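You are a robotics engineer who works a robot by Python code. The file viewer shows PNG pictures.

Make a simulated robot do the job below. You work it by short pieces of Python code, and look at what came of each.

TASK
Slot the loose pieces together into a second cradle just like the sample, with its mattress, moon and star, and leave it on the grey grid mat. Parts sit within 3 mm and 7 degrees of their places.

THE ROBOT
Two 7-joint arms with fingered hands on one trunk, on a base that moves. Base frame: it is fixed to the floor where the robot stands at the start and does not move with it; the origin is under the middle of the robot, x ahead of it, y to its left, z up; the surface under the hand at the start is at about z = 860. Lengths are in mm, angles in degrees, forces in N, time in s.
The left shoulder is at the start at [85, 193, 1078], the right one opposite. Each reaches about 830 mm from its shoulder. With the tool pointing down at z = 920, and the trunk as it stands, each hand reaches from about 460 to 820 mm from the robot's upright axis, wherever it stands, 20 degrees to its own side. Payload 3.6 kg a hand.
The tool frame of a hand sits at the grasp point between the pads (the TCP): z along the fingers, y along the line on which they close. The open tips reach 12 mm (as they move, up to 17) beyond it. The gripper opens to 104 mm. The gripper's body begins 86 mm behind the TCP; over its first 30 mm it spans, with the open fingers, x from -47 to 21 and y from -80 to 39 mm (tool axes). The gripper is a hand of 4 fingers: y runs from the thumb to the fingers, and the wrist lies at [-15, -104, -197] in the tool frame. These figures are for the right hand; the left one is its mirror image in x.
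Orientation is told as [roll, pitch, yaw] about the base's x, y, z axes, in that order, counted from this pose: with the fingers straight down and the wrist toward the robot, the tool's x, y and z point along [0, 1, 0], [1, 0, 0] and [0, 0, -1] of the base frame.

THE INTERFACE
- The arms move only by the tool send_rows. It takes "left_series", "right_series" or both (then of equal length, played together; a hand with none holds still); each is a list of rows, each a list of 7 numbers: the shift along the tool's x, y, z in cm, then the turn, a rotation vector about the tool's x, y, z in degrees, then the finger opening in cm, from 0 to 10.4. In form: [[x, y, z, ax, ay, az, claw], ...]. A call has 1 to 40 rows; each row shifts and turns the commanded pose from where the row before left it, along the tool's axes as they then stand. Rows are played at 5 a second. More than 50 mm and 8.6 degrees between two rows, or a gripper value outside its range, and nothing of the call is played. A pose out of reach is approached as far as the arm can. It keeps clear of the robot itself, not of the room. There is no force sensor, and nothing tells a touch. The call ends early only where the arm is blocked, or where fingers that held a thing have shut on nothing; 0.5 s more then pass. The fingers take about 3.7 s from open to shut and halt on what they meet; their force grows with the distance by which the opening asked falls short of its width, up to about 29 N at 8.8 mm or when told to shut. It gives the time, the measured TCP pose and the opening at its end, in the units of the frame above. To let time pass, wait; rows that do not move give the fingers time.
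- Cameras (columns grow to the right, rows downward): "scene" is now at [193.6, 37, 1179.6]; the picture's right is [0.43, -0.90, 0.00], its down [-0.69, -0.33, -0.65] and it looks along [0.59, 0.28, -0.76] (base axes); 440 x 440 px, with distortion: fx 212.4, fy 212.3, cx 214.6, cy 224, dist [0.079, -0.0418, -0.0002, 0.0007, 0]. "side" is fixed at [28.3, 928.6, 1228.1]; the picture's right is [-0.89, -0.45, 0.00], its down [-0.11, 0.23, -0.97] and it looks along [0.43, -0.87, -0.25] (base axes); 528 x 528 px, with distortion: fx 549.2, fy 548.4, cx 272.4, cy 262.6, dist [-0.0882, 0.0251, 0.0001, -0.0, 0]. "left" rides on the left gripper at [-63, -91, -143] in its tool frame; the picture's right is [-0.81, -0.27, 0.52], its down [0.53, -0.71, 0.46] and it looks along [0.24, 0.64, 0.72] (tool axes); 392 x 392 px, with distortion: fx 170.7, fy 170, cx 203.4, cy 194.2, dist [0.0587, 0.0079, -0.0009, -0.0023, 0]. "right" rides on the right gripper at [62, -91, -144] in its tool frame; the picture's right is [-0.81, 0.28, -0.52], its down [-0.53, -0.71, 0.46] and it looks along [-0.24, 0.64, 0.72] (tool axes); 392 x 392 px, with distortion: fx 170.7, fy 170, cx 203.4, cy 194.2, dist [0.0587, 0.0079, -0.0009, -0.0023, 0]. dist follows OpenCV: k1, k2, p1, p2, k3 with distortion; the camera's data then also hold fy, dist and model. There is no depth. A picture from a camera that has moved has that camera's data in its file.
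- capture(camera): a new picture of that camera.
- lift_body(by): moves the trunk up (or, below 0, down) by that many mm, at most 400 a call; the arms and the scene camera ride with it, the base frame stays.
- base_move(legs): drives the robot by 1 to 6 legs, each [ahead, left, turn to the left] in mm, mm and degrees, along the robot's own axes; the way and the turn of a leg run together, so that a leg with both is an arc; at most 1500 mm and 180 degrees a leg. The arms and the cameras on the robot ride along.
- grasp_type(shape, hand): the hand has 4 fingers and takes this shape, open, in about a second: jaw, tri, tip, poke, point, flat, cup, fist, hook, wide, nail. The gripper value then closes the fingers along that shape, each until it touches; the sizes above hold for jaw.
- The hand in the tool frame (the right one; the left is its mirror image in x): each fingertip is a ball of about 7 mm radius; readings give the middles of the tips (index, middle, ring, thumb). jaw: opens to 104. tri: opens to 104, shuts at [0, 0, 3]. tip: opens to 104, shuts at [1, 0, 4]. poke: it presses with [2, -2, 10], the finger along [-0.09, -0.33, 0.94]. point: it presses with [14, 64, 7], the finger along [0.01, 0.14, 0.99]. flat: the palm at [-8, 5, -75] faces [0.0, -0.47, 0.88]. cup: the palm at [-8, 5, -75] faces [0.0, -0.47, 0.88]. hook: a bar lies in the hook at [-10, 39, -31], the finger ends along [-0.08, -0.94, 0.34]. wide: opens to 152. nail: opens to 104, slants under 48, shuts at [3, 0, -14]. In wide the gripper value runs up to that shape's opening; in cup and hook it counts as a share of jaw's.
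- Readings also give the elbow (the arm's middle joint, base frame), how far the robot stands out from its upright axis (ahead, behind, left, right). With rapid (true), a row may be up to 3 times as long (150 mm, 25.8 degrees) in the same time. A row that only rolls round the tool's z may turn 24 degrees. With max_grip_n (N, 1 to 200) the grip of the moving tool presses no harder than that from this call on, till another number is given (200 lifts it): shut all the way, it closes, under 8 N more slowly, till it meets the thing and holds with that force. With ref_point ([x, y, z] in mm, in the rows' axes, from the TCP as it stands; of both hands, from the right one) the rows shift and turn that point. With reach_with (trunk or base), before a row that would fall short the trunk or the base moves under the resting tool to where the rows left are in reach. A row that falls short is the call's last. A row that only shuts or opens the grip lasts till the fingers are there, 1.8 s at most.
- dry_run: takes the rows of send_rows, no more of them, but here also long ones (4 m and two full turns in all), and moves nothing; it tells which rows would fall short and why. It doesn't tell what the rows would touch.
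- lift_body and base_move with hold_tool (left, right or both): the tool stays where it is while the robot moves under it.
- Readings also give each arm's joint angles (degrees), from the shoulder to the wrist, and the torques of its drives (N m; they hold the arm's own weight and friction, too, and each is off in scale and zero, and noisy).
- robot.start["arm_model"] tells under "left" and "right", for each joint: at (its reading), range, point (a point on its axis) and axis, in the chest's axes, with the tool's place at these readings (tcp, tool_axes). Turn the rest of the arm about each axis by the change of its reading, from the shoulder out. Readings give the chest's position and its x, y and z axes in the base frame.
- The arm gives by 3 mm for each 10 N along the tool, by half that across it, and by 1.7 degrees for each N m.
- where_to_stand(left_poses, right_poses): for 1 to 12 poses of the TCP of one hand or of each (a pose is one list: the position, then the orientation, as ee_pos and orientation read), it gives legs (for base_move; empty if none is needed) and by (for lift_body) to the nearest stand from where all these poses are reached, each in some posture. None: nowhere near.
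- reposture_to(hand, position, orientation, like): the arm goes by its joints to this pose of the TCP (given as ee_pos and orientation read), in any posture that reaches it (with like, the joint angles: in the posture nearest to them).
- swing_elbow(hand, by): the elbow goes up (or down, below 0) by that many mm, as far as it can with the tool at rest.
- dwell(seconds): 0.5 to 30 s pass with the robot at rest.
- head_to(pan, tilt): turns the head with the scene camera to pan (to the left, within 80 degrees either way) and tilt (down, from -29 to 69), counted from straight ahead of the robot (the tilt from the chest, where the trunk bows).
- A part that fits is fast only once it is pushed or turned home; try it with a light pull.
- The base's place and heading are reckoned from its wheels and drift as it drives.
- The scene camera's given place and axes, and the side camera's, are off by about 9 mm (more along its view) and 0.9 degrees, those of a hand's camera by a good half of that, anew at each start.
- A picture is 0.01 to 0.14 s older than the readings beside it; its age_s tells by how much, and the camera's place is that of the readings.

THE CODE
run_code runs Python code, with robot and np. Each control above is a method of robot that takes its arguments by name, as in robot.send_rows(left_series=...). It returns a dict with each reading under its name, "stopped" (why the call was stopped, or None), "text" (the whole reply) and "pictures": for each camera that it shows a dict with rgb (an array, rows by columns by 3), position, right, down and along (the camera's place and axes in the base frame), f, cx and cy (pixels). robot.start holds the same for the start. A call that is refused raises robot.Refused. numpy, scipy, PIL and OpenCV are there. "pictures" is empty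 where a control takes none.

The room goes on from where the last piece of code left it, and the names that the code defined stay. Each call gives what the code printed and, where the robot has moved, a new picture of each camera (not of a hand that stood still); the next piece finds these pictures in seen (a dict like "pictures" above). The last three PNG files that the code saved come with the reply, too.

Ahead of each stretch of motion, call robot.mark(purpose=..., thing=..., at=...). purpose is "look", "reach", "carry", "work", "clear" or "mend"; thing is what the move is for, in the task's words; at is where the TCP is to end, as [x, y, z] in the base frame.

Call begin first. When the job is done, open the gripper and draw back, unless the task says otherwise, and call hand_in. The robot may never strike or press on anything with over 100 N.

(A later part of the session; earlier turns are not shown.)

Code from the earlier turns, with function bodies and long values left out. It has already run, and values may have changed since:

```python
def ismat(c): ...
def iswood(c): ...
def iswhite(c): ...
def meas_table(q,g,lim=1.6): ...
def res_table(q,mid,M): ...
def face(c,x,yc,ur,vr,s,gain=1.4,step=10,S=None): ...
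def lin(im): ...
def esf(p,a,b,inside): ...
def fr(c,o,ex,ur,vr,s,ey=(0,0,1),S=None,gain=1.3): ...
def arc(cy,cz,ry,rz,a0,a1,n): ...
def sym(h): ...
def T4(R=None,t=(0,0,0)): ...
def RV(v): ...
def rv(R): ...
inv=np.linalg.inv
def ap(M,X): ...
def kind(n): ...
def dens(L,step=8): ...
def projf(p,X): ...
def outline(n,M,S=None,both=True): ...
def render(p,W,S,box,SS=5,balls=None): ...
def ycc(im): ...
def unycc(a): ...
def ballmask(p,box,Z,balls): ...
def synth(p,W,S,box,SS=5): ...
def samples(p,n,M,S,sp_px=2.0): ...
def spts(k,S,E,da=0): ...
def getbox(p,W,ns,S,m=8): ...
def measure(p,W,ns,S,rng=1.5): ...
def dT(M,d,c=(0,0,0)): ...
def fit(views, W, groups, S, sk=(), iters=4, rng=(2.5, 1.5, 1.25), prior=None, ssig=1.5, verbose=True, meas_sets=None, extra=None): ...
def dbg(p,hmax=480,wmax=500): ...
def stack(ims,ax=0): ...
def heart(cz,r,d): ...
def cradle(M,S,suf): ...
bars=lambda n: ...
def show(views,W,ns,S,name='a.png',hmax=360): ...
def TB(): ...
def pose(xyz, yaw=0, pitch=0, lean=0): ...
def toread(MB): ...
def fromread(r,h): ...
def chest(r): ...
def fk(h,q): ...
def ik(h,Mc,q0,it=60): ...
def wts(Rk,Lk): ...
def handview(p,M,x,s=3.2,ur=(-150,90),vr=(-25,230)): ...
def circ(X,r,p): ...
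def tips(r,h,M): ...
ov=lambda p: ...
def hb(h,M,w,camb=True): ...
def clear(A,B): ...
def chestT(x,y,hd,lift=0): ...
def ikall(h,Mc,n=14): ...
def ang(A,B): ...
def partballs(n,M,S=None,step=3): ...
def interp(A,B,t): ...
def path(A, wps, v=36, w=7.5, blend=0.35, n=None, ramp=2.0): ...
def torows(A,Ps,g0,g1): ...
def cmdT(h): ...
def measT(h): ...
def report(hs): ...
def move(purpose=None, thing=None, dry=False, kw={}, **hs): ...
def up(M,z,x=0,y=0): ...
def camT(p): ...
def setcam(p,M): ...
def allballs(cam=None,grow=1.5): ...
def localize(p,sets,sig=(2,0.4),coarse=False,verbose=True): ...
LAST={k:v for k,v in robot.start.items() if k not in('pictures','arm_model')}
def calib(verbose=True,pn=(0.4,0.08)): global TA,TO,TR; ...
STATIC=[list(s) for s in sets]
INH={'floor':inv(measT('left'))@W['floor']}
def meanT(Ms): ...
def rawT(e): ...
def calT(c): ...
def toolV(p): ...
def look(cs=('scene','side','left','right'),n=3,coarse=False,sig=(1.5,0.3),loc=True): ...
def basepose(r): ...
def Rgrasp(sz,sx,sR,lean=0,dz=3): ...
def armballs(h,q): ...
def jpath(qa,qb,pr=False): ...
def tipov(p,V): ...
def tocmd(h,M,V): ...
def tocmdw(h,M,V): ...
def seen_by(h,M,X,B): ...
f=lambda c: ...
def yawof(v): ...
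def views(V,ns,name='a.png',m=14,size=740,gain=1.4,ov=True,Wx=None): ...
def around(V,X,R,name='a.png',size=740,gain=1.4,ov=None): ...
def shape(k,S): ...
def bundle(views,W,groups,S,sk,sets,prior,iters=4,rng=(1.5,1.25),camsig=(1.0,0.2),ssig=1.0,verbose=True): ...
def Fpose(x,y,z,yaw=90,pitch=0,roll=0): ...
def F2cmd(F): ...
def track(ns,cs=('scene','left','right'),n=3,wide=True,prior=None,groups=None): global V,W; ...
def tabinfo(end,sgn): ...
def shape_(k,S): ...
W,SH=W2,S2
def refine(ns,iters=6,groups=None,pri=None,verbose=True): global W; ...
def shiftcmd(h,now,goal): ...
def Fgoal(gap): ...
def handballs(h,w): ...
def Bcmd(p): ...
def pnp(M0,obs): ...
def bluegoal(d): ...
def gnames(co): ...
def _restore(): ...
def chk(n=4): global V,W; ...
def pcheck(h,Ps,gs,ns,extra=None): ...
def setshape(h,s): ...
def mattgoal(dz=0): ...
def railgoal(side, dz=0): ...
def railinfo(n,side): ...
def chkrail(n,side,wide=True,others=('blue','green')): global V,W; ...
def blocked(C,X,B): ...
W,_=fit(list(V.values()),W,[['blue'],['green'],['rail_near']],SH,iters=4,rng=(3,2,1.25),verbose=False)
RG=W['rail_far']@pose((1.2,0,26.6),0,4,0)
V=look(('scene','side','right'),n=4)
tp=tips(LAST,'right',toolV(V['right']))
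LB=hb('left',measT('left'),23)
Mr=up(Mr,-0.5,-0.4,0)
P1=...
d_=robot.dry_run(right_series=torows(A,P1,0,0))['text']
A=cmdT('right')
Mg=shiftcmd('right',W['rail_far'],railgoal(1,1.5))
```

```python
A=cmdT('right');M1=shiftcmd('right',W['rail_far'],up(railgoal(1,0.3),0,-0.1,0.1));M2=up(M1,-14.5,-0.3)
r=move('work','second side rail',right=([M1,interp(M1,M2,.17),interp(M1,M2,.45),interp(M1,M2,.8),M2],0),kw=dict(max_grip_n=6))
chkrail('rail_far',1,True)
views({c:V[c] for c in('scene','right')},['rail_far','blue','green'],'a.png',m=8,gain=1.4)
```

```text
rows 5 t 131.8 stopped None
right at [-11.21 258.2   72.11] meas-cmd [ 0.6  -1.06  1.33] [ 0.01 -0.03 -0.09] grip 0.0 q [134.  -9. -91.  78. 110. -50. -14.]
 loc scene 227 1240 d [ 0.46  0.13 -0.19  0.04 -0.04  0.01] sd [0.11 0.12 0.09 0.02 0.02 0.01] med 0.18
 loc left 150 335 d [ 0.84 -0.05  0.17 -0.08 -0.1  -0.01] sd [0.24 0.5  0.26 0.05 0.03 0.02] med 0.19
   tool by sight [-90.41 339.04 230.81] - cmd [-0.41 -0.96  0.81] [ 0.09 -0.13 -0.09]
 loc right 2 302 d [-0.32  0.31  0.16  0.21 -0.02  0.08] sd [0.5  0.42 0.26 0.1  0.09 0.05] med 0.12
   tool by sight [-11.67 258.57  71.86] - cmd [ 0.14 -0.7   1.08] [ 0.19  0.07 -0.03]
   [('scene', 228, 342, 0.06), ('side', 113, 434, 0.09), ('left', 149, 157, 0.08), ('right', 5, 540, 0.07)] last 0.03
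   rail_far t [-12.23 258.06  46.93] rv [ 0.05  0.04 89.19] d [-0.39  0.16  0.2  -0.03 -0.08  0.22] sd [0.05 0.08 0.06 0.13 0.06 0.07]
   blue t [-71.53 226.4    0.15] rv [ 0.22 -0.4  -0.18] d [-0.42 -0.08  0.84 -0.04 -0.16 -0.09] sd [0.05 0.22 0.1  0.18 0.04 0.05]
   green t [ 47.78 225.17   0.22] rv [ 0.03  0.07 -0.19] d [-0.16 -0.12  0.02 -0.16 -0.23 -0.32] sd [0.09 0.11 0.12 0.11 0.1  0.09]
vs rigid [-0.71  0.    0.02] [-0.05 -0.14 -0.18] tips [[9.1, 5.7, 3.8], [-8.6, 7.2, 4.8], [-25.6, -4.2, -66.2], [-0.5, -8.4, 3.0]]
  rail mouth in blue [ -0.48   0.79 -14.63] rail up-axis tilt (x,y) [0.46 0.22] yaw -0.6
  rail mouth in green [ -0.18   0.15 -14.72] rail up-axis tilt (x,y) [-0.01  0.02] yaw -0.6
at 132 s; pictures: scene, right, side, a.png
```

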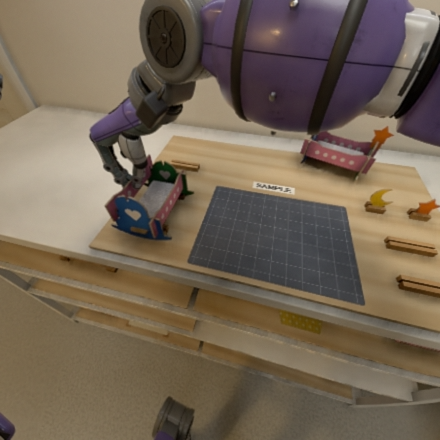

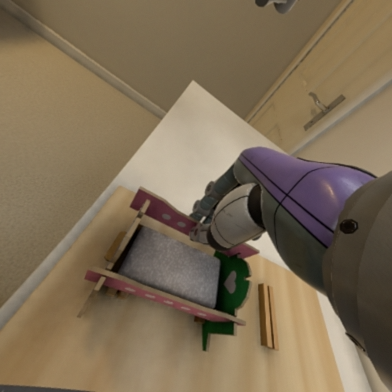

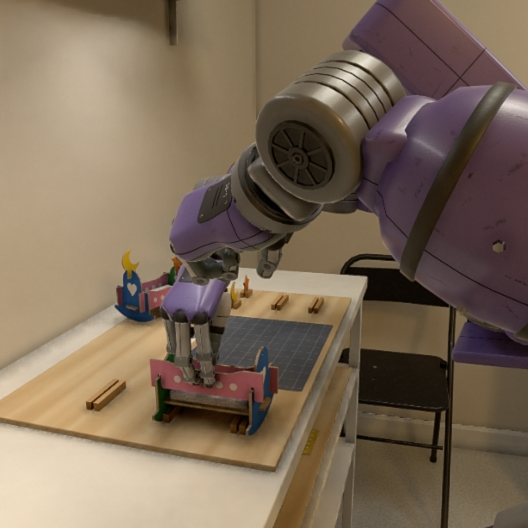

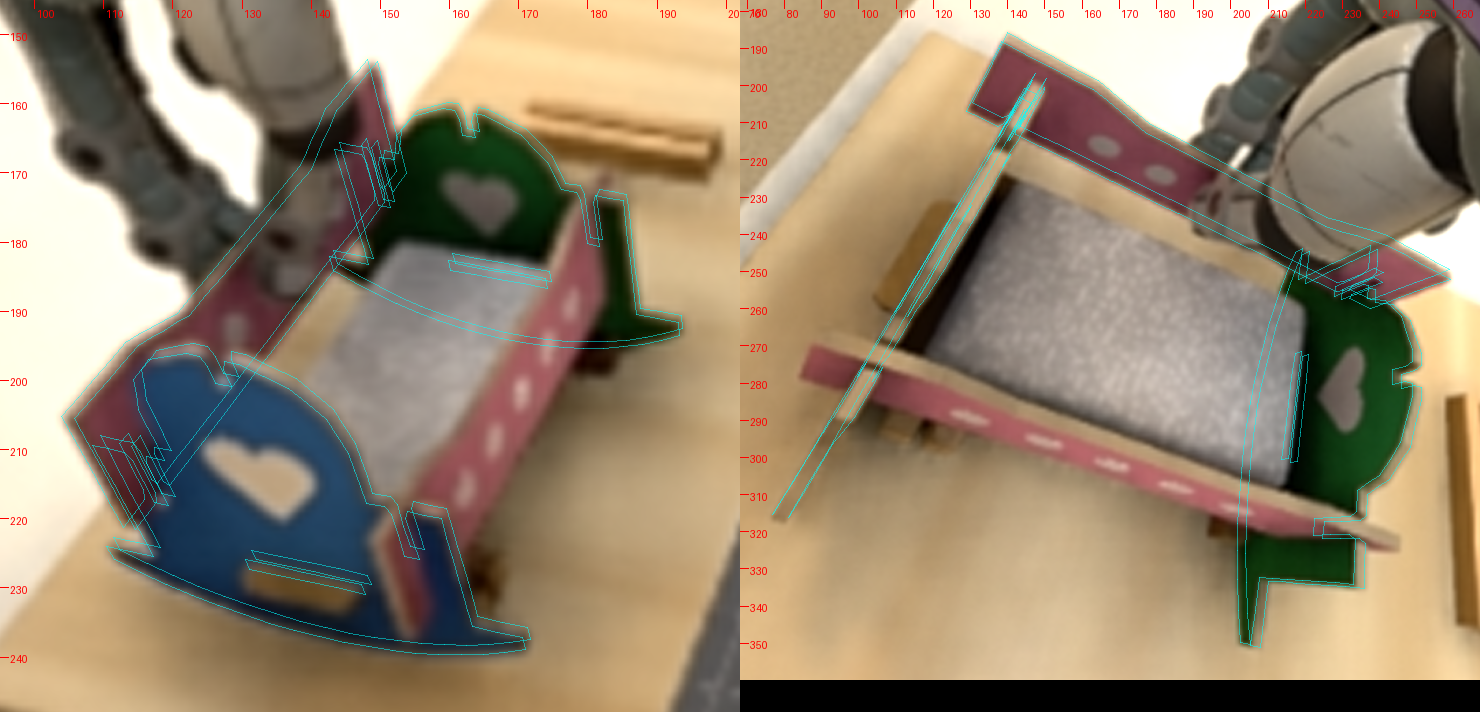

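```python
A=cmdT('right');M1=interp(up(A,-1.3),shiftcmd('right',W['rail_far'],railgoal(1,-16)),0.6);M2=up(M1,-9)
r=move('work','second side rail',right=([M1,interp(M1,M2,.25),interp(M1,M2,.6),M2],0),kw=dict(max_grip_n=6))
chkrail('rail_far',1,True)
dd=[ap(inv(W[e])@W['rail_far'],[[0,s*60,0]])[0][2]-SH['sh'] for e,s in(('blue',1),('green',-1))]
if max(dd)<-23 and abs(rv(W['green'])[0])<1.5:
    A=cmdT('right');M2=up(A,-35.4-np.mean(dd))
    r=move('work','second side rail',right=([interp(A,M2,t_) for t_ in(.3,.65,.88,1)],0),kw=dict(max_grip_n=6))
    chkrail('rail_far',1,True)
views(V,['rail_far','blue','green'],'a.png',m=8,gain=1.4)
```

```text
rows 4 t 132.9 stopped None
right at [-11.22 257.59  63.61] meas-cmd [ 0.43 -1.36  3.14] [-0.06  0.09 -0.28] grip 0.0 q [133.  -9. -92.  78. 109. -50. -14.]
 loc scene 222 1137 d [ 0.58  0.12 -0.21  0.03 -0.05  0.01] sd [0.13 0.12 0.09 0.02 0.02 0.01] med 0.18
 loc left 136 354 d [ 0.86  0.1   0.03 -0.04 -0.1  -0.  ] sd [0.24 0.48 0.26 0.05 0.03 0.02] med 0.19
   tool by sight [-90.51 339.15 230.76] - cmd [-0.51 -0.85  0.76] [ 0.08 -0.17 -0.09]
 loc right 3 303 d [-1.24  0.52  1.02  0.2  -0.02 -0.03] sd [0.49 0.43 0.26 0.11 0.1  0.06] med 0.15
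   tool by sight [-12.03 258.21  62.23] - cmd [-0.38 -0.74  1.76] [ 0.09  0.12 -0.14]
   [('scene', 222, 319, 0.07), ('side', 113, 451, 0.09), ('left', 135, 155, 0.09), ('right', 6, 534, 0.08)] last 0.03
   rail_far t [-12.22 257.68  37.76] rv [ 0.49 -0.02 89.7 ] d [-0.24  0.18  0.15  0.08  0.01  0.01] sd [0.05 0.08 0.06 0.14 0.06 0.07]
   blue t [-71.54 226.86   0.06] rv [ 0.55 -0.56  0.06] d [-0.18 -0.15  0.4  -0.12 -0.1  -0.15] sd [0.05 0.22 0.1  0.18 0.04 0.05]
   green t [ 47.84 225.12   0.19] rv [-0.08 -0.01 -0.24] d [-0.28 -0.01  0.01 -0.18 -0.05 -0.24] sd [0.09 0.1  0.11 0.1  0.1  0.09]
vs rigid [-0.34  0.05  0.61] [0.33 0.12 0.44] tips [[9.1, 5.7, 3.8], [-8.6, 7.2, 4.8], [-25.6, -4.2, -66.2], [-0.5, -8.4, 3.0]]
  rail mouth in blue [ -0.27  -0.41 -23.63] rail up-axis tilt (x,y) [0.86 0.22] yaw -0.4
  rail mouth in green [ -0.18   0.3  -24.05] rail up-axis tilt (x,y) [ 0.31 -0.4 ] yaw -0.1
rows 4 t 134.0 stopped None
right at [-11.38 259.46  52.21] meas-cmd [0.28 0.5  3.3 ] [-0.17 -0.   -0.29] grip 0.0 q [132.  -9. -93.  78. 108. -49. -14.]
 loc scene 218 1023 d [ 0.49  0.17 -0.12  0.04 -0.04  0.  ] sd [0.14 0.14 0.1  0.02 0.02 0.01] med 0.18
 loc left 118 371 d [ 0.6  -0.5  -0.55 -0.03 -0.07 -0.17] sd [0.24 0.52 0.27 0.05 0.03 0.02] med 0.18
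   tool by sight [-90.63 339.31 231.68] - cmd [-0.63 -0.69  1.68] [ 0.15 -0.11 -0.1 ]
 loc right 7 292 d [ 0.28  0.72 -0.27  0.08 -0.16  0.09] sd [0.38 0.34 0.2  0.09 0.08 0.04] med 0.14
   tool by sight [-11.45 258.91  51.98] - cmd [ 0.2  -0.05  3.07] [-0.16  0.19 -0.23]
   [('scene', 218, 286, 0.08), ('side', 110, 466, 0.08), ('left', 121, 150, 0.07), ('right', 7, 576, 0.08)] last 0.02
   rail_far t [-11.47 258.47  26.98] rv [ 0.18  0.12 89.72] d [-0.13 -0.13 -0.02  0.05  0.03 -0.06] sd [0.05 0.08 0.06 0.15 0.06 0.08]
   blue t [-71.57 226.48   0.23] rv [-0.42  0.16 -0.23] d [-0.17  0.09  0.27  0.01  0.06  0.02] sd [0.05 0.21 0.09 0.17 0.04 0.05]
   green t [ 47.49 224.68   0.75] rv [-1.07  1.45 -0.49] d [-0.26 -0.13  0.01 -0.31  0.53 -0.01] sd [0.09 0.09 0.12 0.09 0.1  0.09]
vs rigid [-0.2   0.52 -0.62] [-0.06 -0.18  0.06] tips [[9.1, 5.7, 3.8], [-8.6, 7.2, 4.8], [-25.6, -4.2, -66.2], [-0.5, -8.4, 3.0]]
  rail mouth in blue [ -0.11   0.17 -34.16] rail up-axis tilt (x,y) [ 0.03 -0.46] yaw -0.0
  rail mouth in green [  0.09   1.11 -34.69] rail up-axis tilt (x,y) [-1.26 -1.11] yaw 0.2
at 134 s; pictures: scene, right, side, a.png
```

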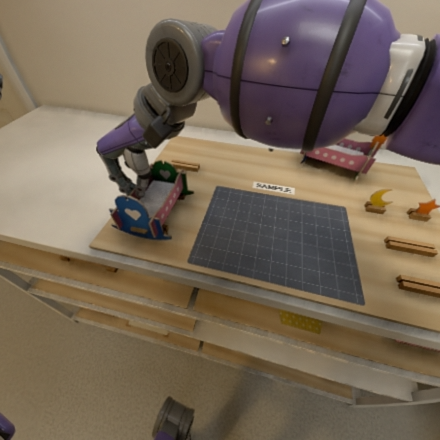

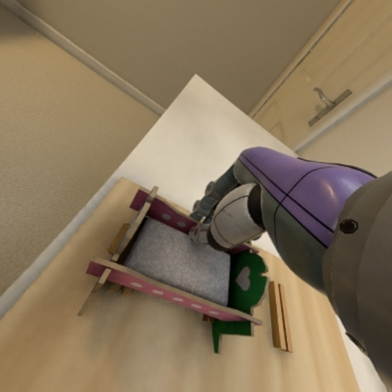

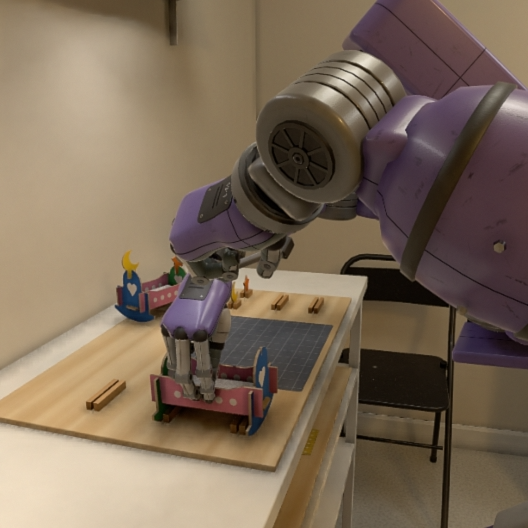

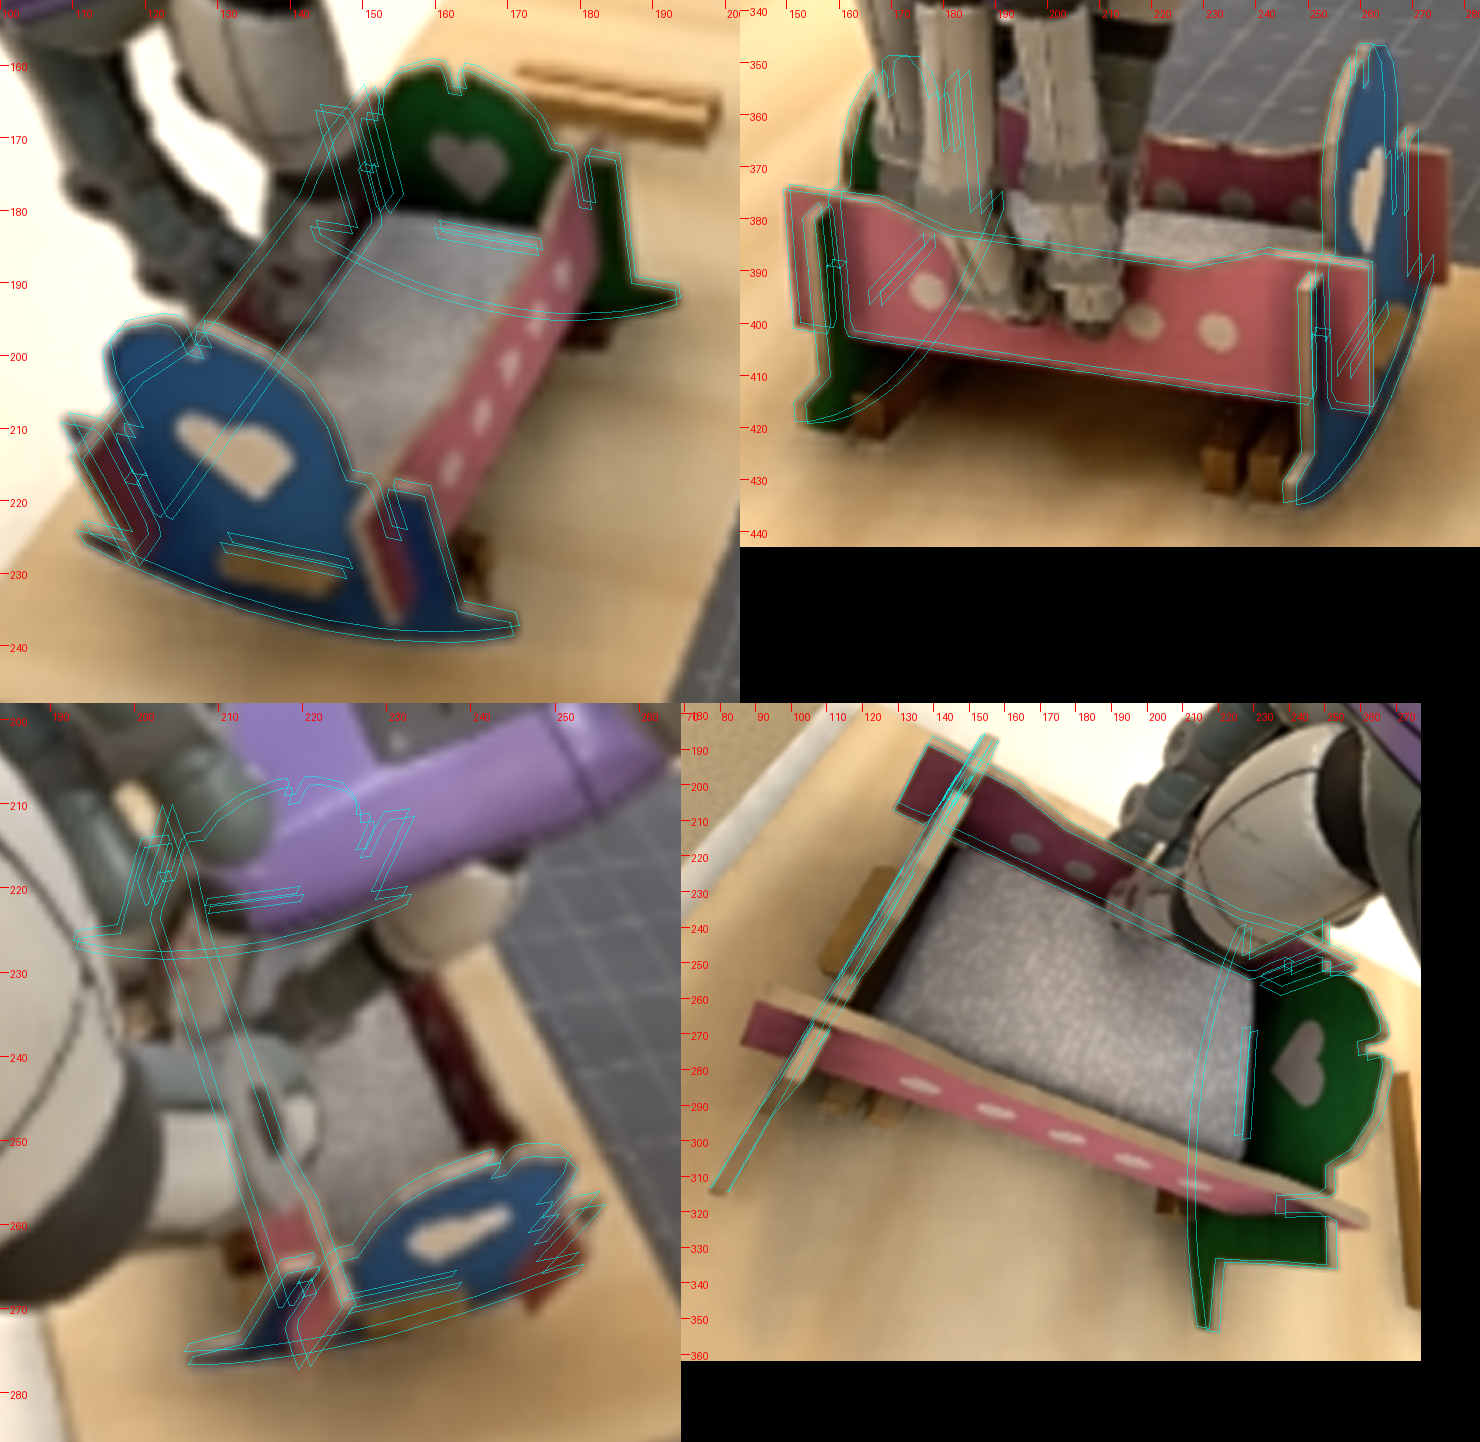

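```python
A=cmdT('right')
r=move('clear','second side rail',right=([A],13))
CG=pose((-11.8,226.5,53),89.5,0.6,0)
P1=path(A,[up(A,24,0,-1),up(CG,21)],v=[8,6],n=11)
pcheck('right',P1,np.linspace(13,84,len(P1)),['blue','green','rail_near','rail_far','matt'])
r=move('reach','cradle',right=(P1,84))
CR=['blue','green','floor','rail_near','rail_far','matt']
def chkall(ns=None,n=5,pre=True):
    global V,W
    ns=ns or CR
    V=look(('scene','side','left','right'),n=n)
    if pre: W,_=fit(list(V.values()),W,[[k] for k in ns],SH,iters=4,rng=(2.5,2,1.25),verbose=False,prior={k:[1.5,1.5,1.5,1.5,1.5,1.5] for k in ns},meas_sets=[ns])
    refine(ns,pri={'matt':[1,1,.7,.5,.5,1],'floor':[.7,.7,.7,.5,.5,.5]})
    railinfo('rail_near',-1);railinfo('rail_far',1)
W['rail_far']=up(W['rail_far'],-1)
chkall()
views(V,CR,'a.png',m=8,gain=1.4)
```

```text
rows 1 t 135.5 stopped None
right at [-11.34 259.65  52.61] meas-cmd [0.31 0.7  3.7 ] [-0.06  0.09 -0.28] grip 16.4 q [132.  -9. -92.  78. 108. -49. -14.]
[-12. 259.  51.] [118. -10. -77.  78.  89. -63. -11.] e0.0 m13 {'rail_far': 4.1, 'matt': 1.2}
[-12. 259.  56.] [118. -11. -77.  78.  90. -64. -11.] e0.0 m12 {'rail_far': 8.0, 'matt': 6.4}
[-12. 258.  64.] [119. -11. -76.  78.  90. -64. -11.] e0.0 m12 {'rail_far': 11.7, 'matt': 13.5}
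[-12. 257.  70.] [120. -11. -76.  78.  91. -64. -11.] e0.0 m12 {'rail_far': 15.7, 'matt': 19.5}
[-12. 254.  73.] [120. -10. -76.  78.  92. -65. -11.] e0.0 m13 {'rail_near': 25.0, 'rail_far': 17.3, 'matt': 22.4}
[-12. 248.  73.] [120. -10. -75.  79.  92. -66. -12.] e0.0 m13 {'rail_near': 17.3, 'rail_far': 16.1, 'matt': 23.0}
[-12. 243.  73.] [120.  -9. -75.  79.  92. -66. -12.] e0.0 m14 {'rail_near': 10.3, 'rail_far': 14.5, 'matt': 23.3}
[-12. 237.  74.] [120.  -8. -75.  80.  92. -67. -13.] e0.0 m15 {'rail_near': 5.8, 'rail_far': 13.0, 'matt': 23.7}
[-12. 232.  74.] [120.  -8. -75.  80.  93. -68. -13.] e0.0 m15 {'rail_near': 6.1, 'rail_far': 11.6}
[-12. 228.  74.] [120.  -7. -75.  81.  93. -68. -14.] e0.0 m16 {'rail_near': 10.1, 'rail_far': 11.2}
[-12. 226.  74.] [120.  -7. -75.  81.  93. -68. -14.] e0.0 m16 {'rail_near': 13.5, 'rail_far': 12.8}
rows 11 t 138.1 stopped None
right at [-12.62 226.1   75.81] meas-cmd [-0.82 -0.4   1.81] [ 0.5   0.19 -0.15] grip 85.6 q [134.  -5. -90.  81. 111. -54. -17.]
 loc scene 228 1438 d [ 0.41  0.01 -0.2   0.03 -0.03  0.01] sd [0.11 0.11 0.08 0.01 0.01 0.01] med 0.18
 loc left 148 396 d [ 0.96  0.49  0.6  -0.1  -0.14  0.02] sd [0.25 0.46 0.26 0.05 0.03 0.02] med 0.20
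   tool by sight [-90.57 338.92 230.1 ] - cmd [-0.57 -1.08  0.1 ] [ 0.04 -0.22 -0.09]
 loc right 32 303 d [ 0.43 -0.93  1.23 -0.19 -0.06  0.  ] sd [0.3  0.27 0.12 0.06 0.05 0.04] med 0.19
   tool by sight [-12.32 227.12  75.3 ] - cmd [-0.52  0.62  1.3 ] [ 0.31  0.19 -0.22]
   [('scene', 227, 511, 0.07), ('side', 107, 712, 0.08), ('left', 148, 273, 0.08), ('right', 31, 604, 0.09)] last 0.01
   blue t [-71.63 226.18   0.09] rv [ 0.2  -0.27 -0.33] d [ 0.02  0.18 -0.08  0.2   0.05  0.12] sd [0.06 0.22 0.09 0.18 0.05 0.06]
   green t [ 47.7  225.03   0.16] rv [-0.02  0.35 -0.29] d [ 0.12  0.08 -0.13  0.21 -0.17  0.12] sd [0.11 0.17 0.12 0.17 0.12 0.12]
   floor t [-12.27 225.54  25.95] rv [ 69.12 -69.15  68.98] d [-0.02 -0.17 -0.11 -0.07 -0.04  0.01] sd [0.13 0.39 0.45 0.42 0.39 0.36]
   rail_near t [-12.29 193.56  25.6 ] rv [-0.12  0.03 89.51] d [ 0.   -0.11  0.03  0.14 -0.07  0.03] sd [0.06 0.07 0.1  0.14 0.12 0.05]
   rail_far t [-11.87 258.22  25.62] rv [ 0.45 -0.46 89.62] d [ 0.07 -0.17 -0.1   0.26 -0.09  0.04] sd [0.05 0.1  0.05 0.2  0.05 0.05]
   matt t [-11.58 224.95  34.09] rv [ 69.69 -69.2   69.13] d [ 0.13 -0.17 -0.02 -0.01 -0.02  0.12] sd [0.1  0.14 0.1  0.4  0.19 0.17]
  rail mouth in blue [ -0.36  -0.12 -35.8 ] rail up-axis tilt (x,y) [0.21 0.29] yaw -0.1
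  rail mouth in green [  0.01  -0.08 -35.87] rail up-axis tilt (x,y) [-0.41  0.07] yaw -0.2
  rail mouth in blue [ -0.31   0.62 -35.95] rail up-axis tilt (x,y) [ 0.27 -0.39] yaw -0.0
  rail mouth in green [  0.11   0.88 -35.88] rail up-axis tilt (x,y) [-0.36 -0.61] yaw -0.1
at 138 s; pictures: scene, right, side, a.png
```

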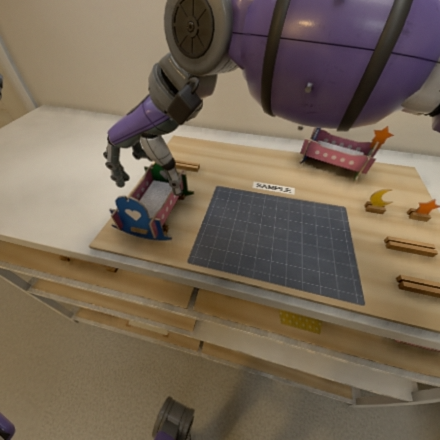

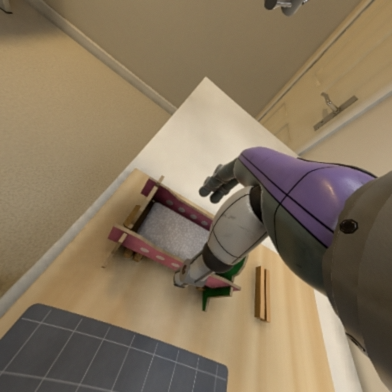

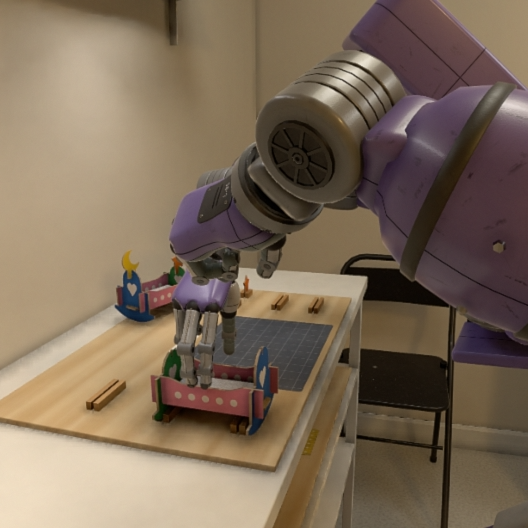

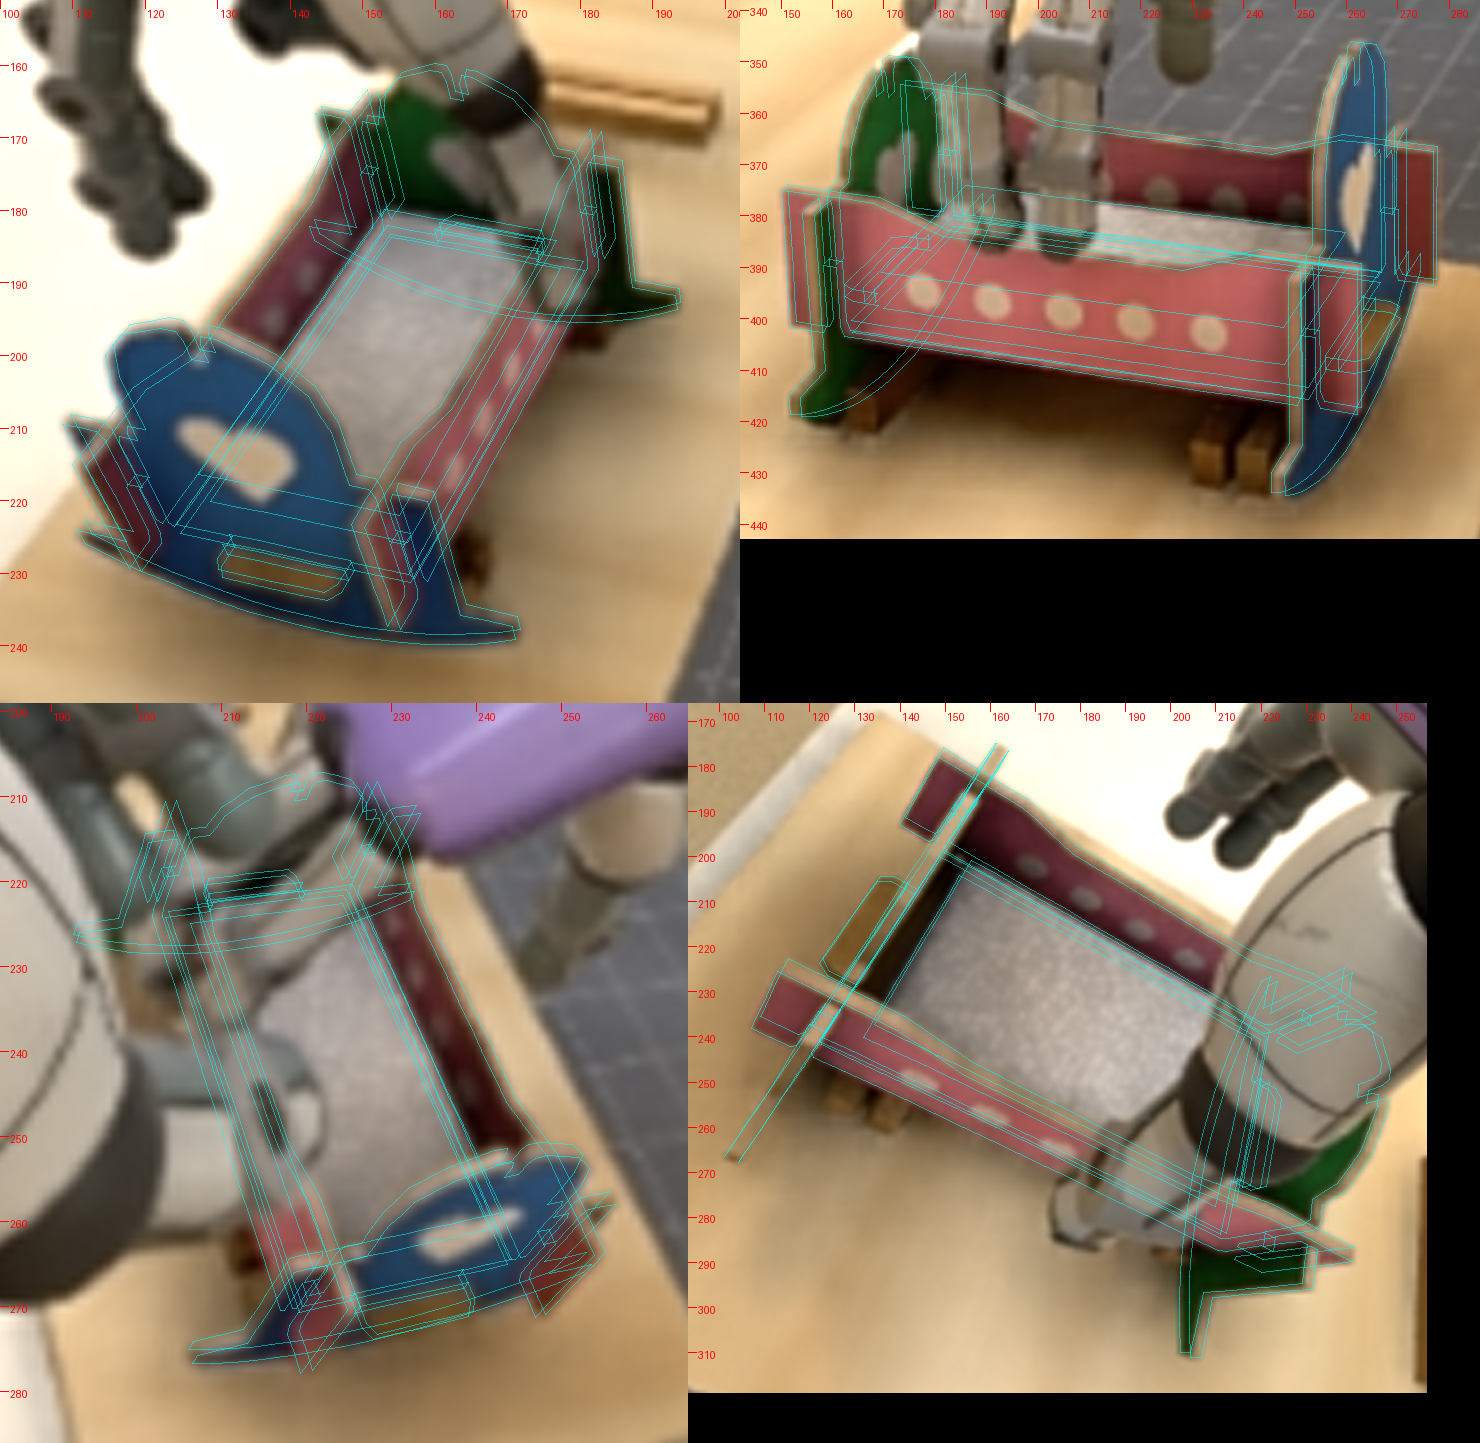

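```python
print(LAST['right_fingertips'])
CG=pose((-13.5,226.6,51.5),89.55,0.6,0)
A=cmdT('right');Mg=up(tocmdw('right',CG,V),-0.8,-0.3,0.4)
r=move('reach','cradle',right=(path(A,[Mg],n=4),78))
r=move('reach','cradle',right=([Mg],0),kw=dict(max_grip_n=8))
print(LAST['right_fingertips']);assert 61<LAST['right_grip_width']<69
r=move('carry','cradle',right=([up(Mg,z_) for z_ in(2,4,6.5)],0),kw=dict(max_grip_n=8))
WPRE={k:W[k].copy() for k in CR}
for k in CR: W[k]=up(W[k],4.5)
V=look(('scene','side','left','right'),n=4)
W,_=fit(list(V.values()),W,[CR],SH,iters=6,rng=(4,3,2,1.25))
chkall()
views(V,CR,'a.png',m=8,gain=1.4)
```

```text
[[9.3, 48.9, 4.1], [-8.5, 49.1, 3.6], [-24.8, -7.3, -55.7], [0.6, -50.5, 2.7]]
rows 4 t 139.3 stopped None
right at [-11.59 227.23  50.71] meas-cmd [1.85 0.76 0.99] [0.38 0.16 0.11] grip 80.2 q [132.  -5. -92.  82. 109. -52. -18.]
rows 1 t 144.5 stopped None
right at [-11.77 227.37  50.41] meas-cmd [1.67 0.89 0.69] [0.38 0.16 0.11] grip 62.8 q [132.  -5. -92.  82. 109. -52. -18.]
[[9.8, 35.4, 4.4], [-7.9, 34.6, 4.3], [-24.8, -3.8, -65.6], [1.3, -43.7, 3.4]]
rows 3 t 145.4 stopped None
right at [-11.74 224.82  57.51] meas-cmd [ 1.69 -1.66  1.29] [0.38 0.16 0.01] grip 62.8 q [132.  -5. -91.  81. 109. -53. -18.]
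 loc scene 221 1124 d [ 0.47  0.13 -0.18  0.03 -0.03  0.01] sd [0.13 0.13 0.09 0.02 0.02 0.01] med 0.17
 loc left 136 408 d [ 1.01  0.64  0.27 -0.01 -0.16  0.07] sd [0.25 0.44 0.25 0.04 0.03 0.02] med 0.17
   tool by sight [-90.65 339.07 230.36] - cmd [-0.65 -0.93  0.36] [ 0.06 -0.22 -0.08]
 loc right 12 265 d [-1.77 -0.56  1.59  0.11  0.17 -0.06] sd [0.36 0.41 0.2  0.11 0.07 0.06] med 0.17
   tool by sight [-12.77 226.26  56.13] - cmd [ 0.67 -0.22 -0.09] [0.55 0.03 0.03]
  views [('scene', 431, 0.1), ('side', 602, 0.17), ('left', 249, 0.13), ('right', 574, 0.18)] last step 0.21
   blue t [-71.57 223.81   5.94] rv [ 1.59 -0.63 -0.03] d [ 0.06 -2.37  1.34  1.39 -0.36  0.31] sd [0.03 0.05 0.04 0.05 0.03 0.02]
 loc scene 221 1126 d [ 0.51  0.12 -0.18  0.03 -0.04  0.01] sd [0.12 0.13 0.09 0.02 0.02 0.01] med 0.18
 loc left 139 418 d [ 0.91  0.56  0.27 -0.02 -0.16  0.06] sd [0.25 0.43 0.25 0.04 0.03 0.02] med 0.17
   tool by sight [-90.6  339.14 230.37] - cmd [-0.6  -0.86  0.37] [ 0.06 -0.21 -0.09]
 loc right 13 272 d [-1.73 -0.35  1.48  0.17  0.18 -0.03] sd [0.34 0.38 0.17 0.1  0.07 0.05] med 0.17
   tool by sight [-12.74 226.21  56.2 ] - cmd [ 0.7  -0.27 -0.01] [0.61 0.05 0.04]
   [('scene', 220, 452, 0.07), ('side', 97, 620, 0.08), ('left', 141, 244, 0.07), ('right', 23, 628, 0.09)] last 0.11
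   blue t [-72.32 223.8    7.07] rv [ 1.34  0.29 -0.51] d [-0.14 -0.07  0.25 -0.02  0.07 -0.05] sd [0.06 0.21 0.09 0.17 0.04 0.05]
   green t [ 47.49 222.73   6.6 ] rv [ 1.31  0.27 -0.41] d [-0.16 -0.34  0.16 -0.32  0.08 -0.15] sd [0.11 0.17 0.14 0.15 0.11 0.13]
   floor t [-12.32 222.42  32.62] rv [ 69.52 -69.68  68.53] d [-0.01  0.03  0.28 -0.03  0.16 -0.07] sd [0.13 0.39 0.45 0.43 0.39 0.35]
   rail_near t [-12.69 190.69  31.57] rv [ 1.1  -0.95 89.24] d [-0.17  0.17  0.37 -0.26  0.13  0.04] sd [0.07 0.07 0.11 0.13 0.13 0.05]
   rail_far t [-12.2  254.53  32.96] rv [ 1.8  -1.06 89.69] d [-0.16  0.06  0.18  0.12  0.17 -0.1 ] sd [0.05 0.1  0.05 0.2  0.06 0.06]
   matt t [-12.03 221.59  40.6 ] rv [ 70.33 -69.72  68.5 ] d [-0.25  0.13  0.23  0.02  0.04 -0.28] sd [0.09 0.16 0.11 0.42 0.23 0.21]
  rail mouth in blue [ -0.2    0.17 -35.99] rail up-axis tilt (x,y) [-0.19  0.04] yaw -0.2
  rail mouth in green [ -0.06  -0.35 -35.76] rail up-axis tilt (x,y) [-0.17  0.  ] yaw -0.3
  rail mouth in blue [ -0.28  -0.26 -35.71] rail up-axis tilt (x,y) [ 0.19 -0.47] yaw 0.2
  rail mouth in green [ -0.04   0.18 -36.22] rail up-axis tilt (x,y) [ 0.21 -0.51] yaw 0.1
at 157 s; pictures: scene, right, side, a.png
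```

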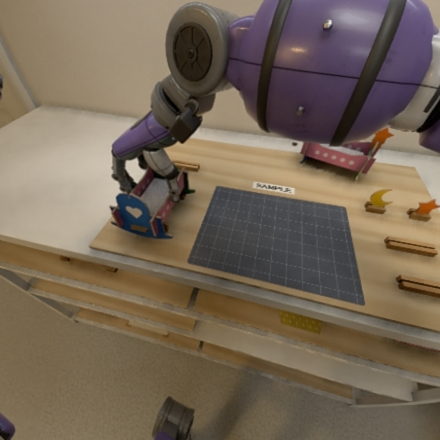

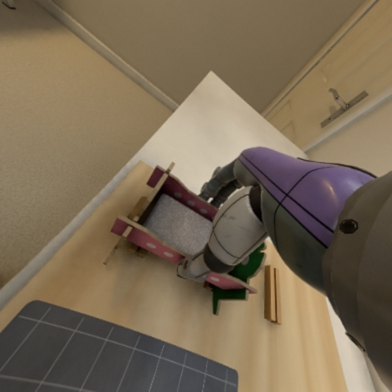

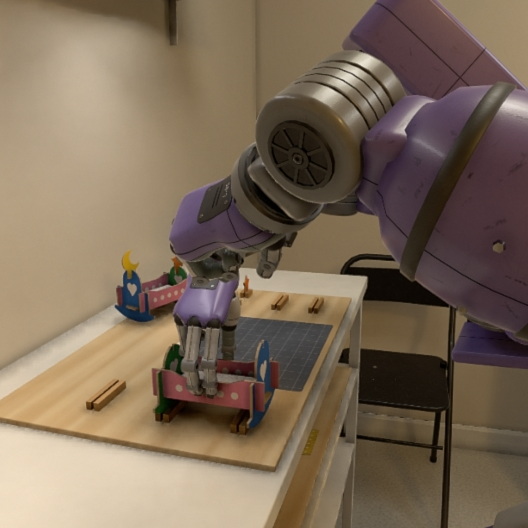

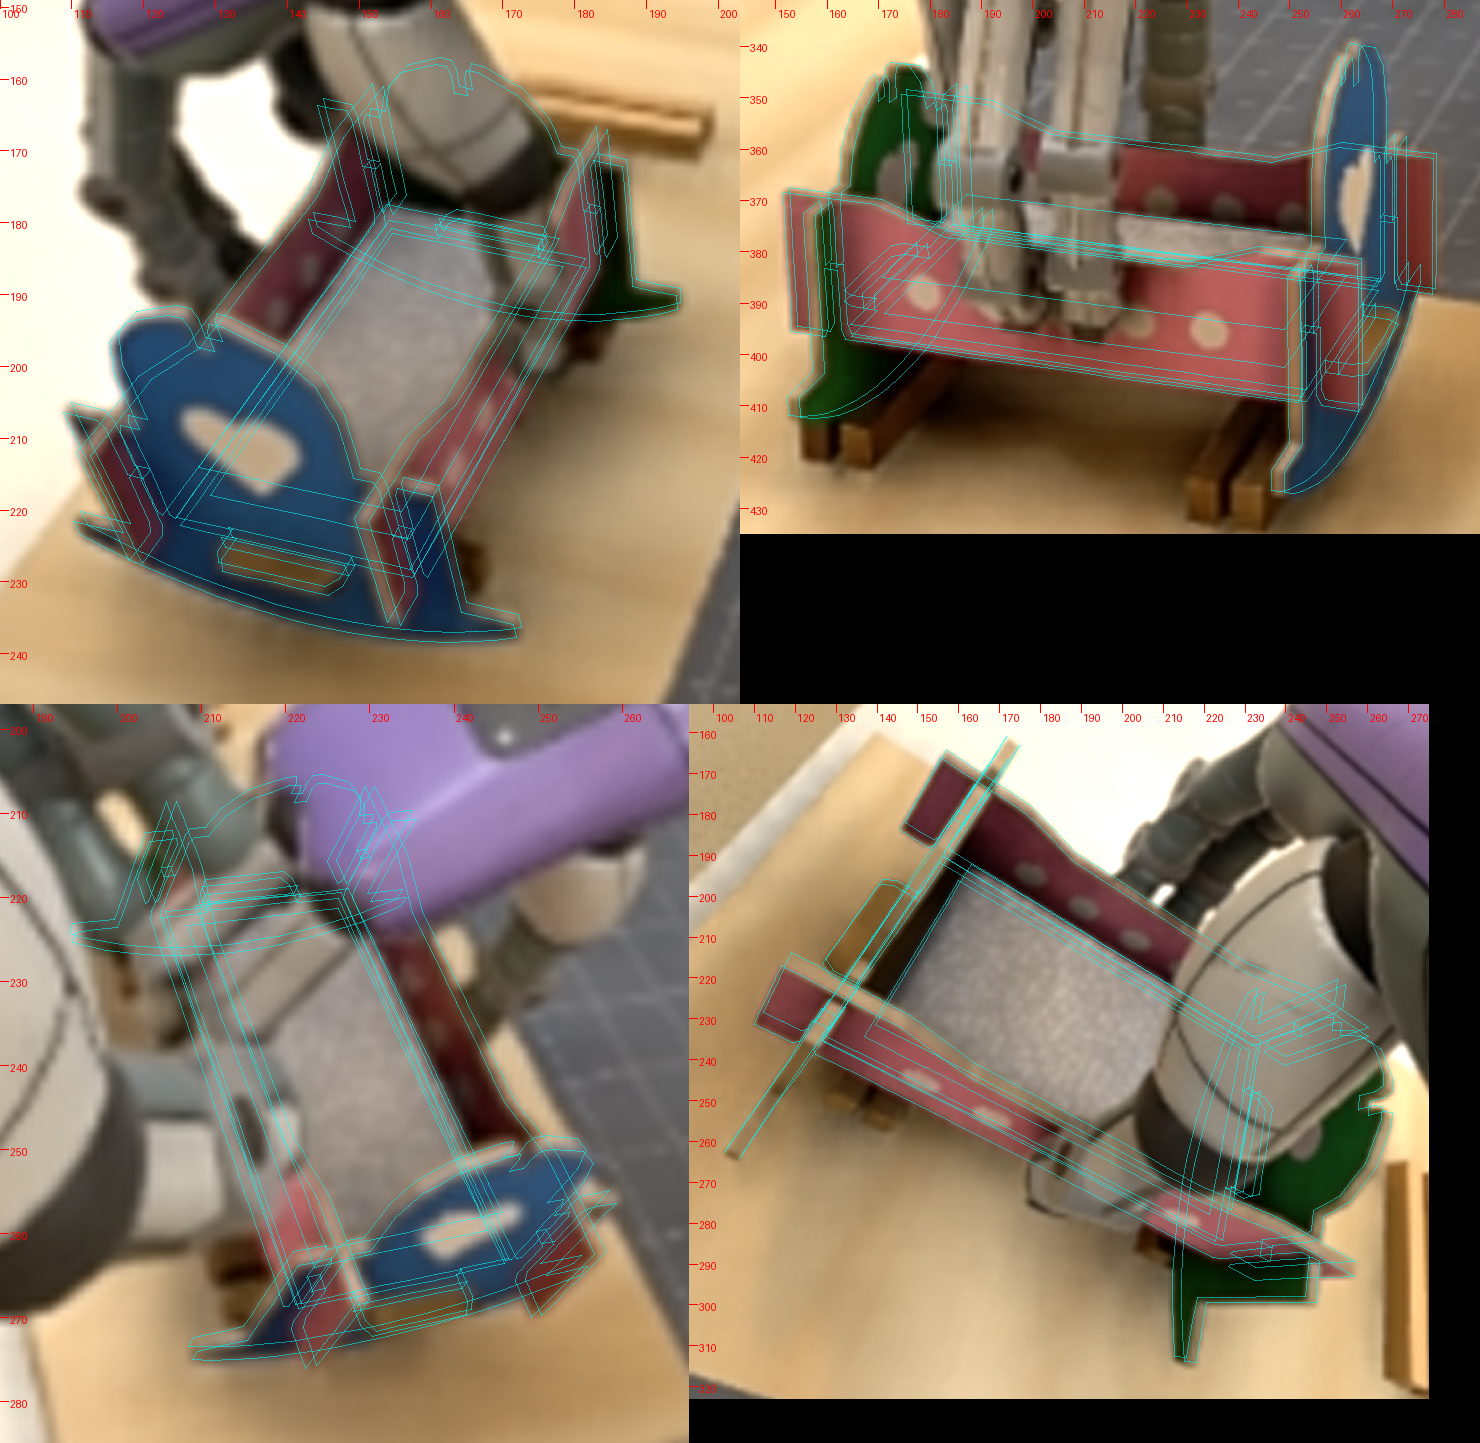

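```python
def crframe():
    b=W['blue'];g=W['green'];pb=ap(b,[[0,0,40]])[0];pg=ap(g,[[0,0,40]])[0];ey=(pb-pg)/np.linalg.norm(pb-pg)
    ez=b[:3,2]+g[:3,2];ez-=ey*(ez@ey);ez/=np.linalg.norm(ez)
    return T4(np.c_[np.cross(ey,ez),ey,ez],(pb+pg)/2-40*ez)
Cr=crframe();Tv=toolV(V['right']);INH['cradle']=inv(Tv)@Cr
for k in CR: INH[k]=inv(Tv)@W[k]
Mset=T4(None,(0,0,0))@inv(INH['cradle']);print(Mset[:3,3],rv(Mset@inv(pose((0,0,0)))))
A=cmdT('right')
P1=path(A,[up(A,15,0,-3),up(interp(A,Mset,0.45),17),up(Mset,9,0,8),up(Mset,3.5)],v=[7,20,20,6],w=6.5,ramp=2.5)
d_=robot.dry_run(right_series=torows(A,P1,0,0))['text'];print(len(P1),d_)
assert d_.startswith('every row')
r=move('carry','cradle',right=(P1,0),kw=dict(max_grip_n=8))
print(LAST['right_fingertips'])
V=look(('scene','side','right'),n=2)
for k in CR: W[k]=toolV(V['right'])@INH[k]
W,_=fit(list(V.values()),W,[CR],SH,iters=6,rng=(4,3,2,1.25))
Cr=crframe();print('cradle',Cr[:3,3],rv(Cr))
views(V,CR,'a.png',m=8,gain=1.4)
```

```text
[ 4.32  0.76 49.7 ] [-0.14  0.69  0.35]
21 every row is in reach
right fingertips at the last pose, as now bent (base frame): [[461.0, 193.0, 919.0], [464.0, 177.0, 919.0], [431.0, 154.0, 989.0], [387.0, 171.0, 921.0]]
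rows 21 t 163.3 stopped None
right at [ 6.05  0.66 53.61] meas-cmd [ 1.74 -0.1   0.41] [ 0.14  0.01 -0.01] grip 62.2 q [ 151.   21. -108.  122.   70.  -71.   96.]
[[9.6, 34.7, 3.9], [-9.4, 33.5, 3.2], [-24.8, -3.8, -65.6], [-0.4, -43.0, 3.2]]
 loc scene 130 978 d [ 0.7   0.25 -0.28  0.05 -0.06  0.01] sd [0.13 0.15 0.08 0.02 0.02 0.01] med 0.16
 loc right 112 781 d [-0.51  0.26 -0.47  0.07 -0.04  0.01] sd [0.06 0.06 0.03 0.01 0.01 0.01] med 0.16
   tool by sight [ 5.58  1.28 53.56] - cmd [1.26 0.52 0.37] [ 0.2  -0.03  0.04]
  views [('scene', 514, 0.17), ('side', 418, 0.07), ('right', 737, 0.09)] last step 0.02
   blue t [ 1.21 60.9   4.8 ] rv [  0.69  -0.06 -89.82] d [-0.04  0.26  0.74  0.13 -0.43  0.14] sd [0.05 0.04 0.05 0.03 0.05 0.02]
cradle [1.39 0.95 4.46] [ 0.33 -0.46  0.19]
at 165 s; pictures: scene, right, side, a.png
```

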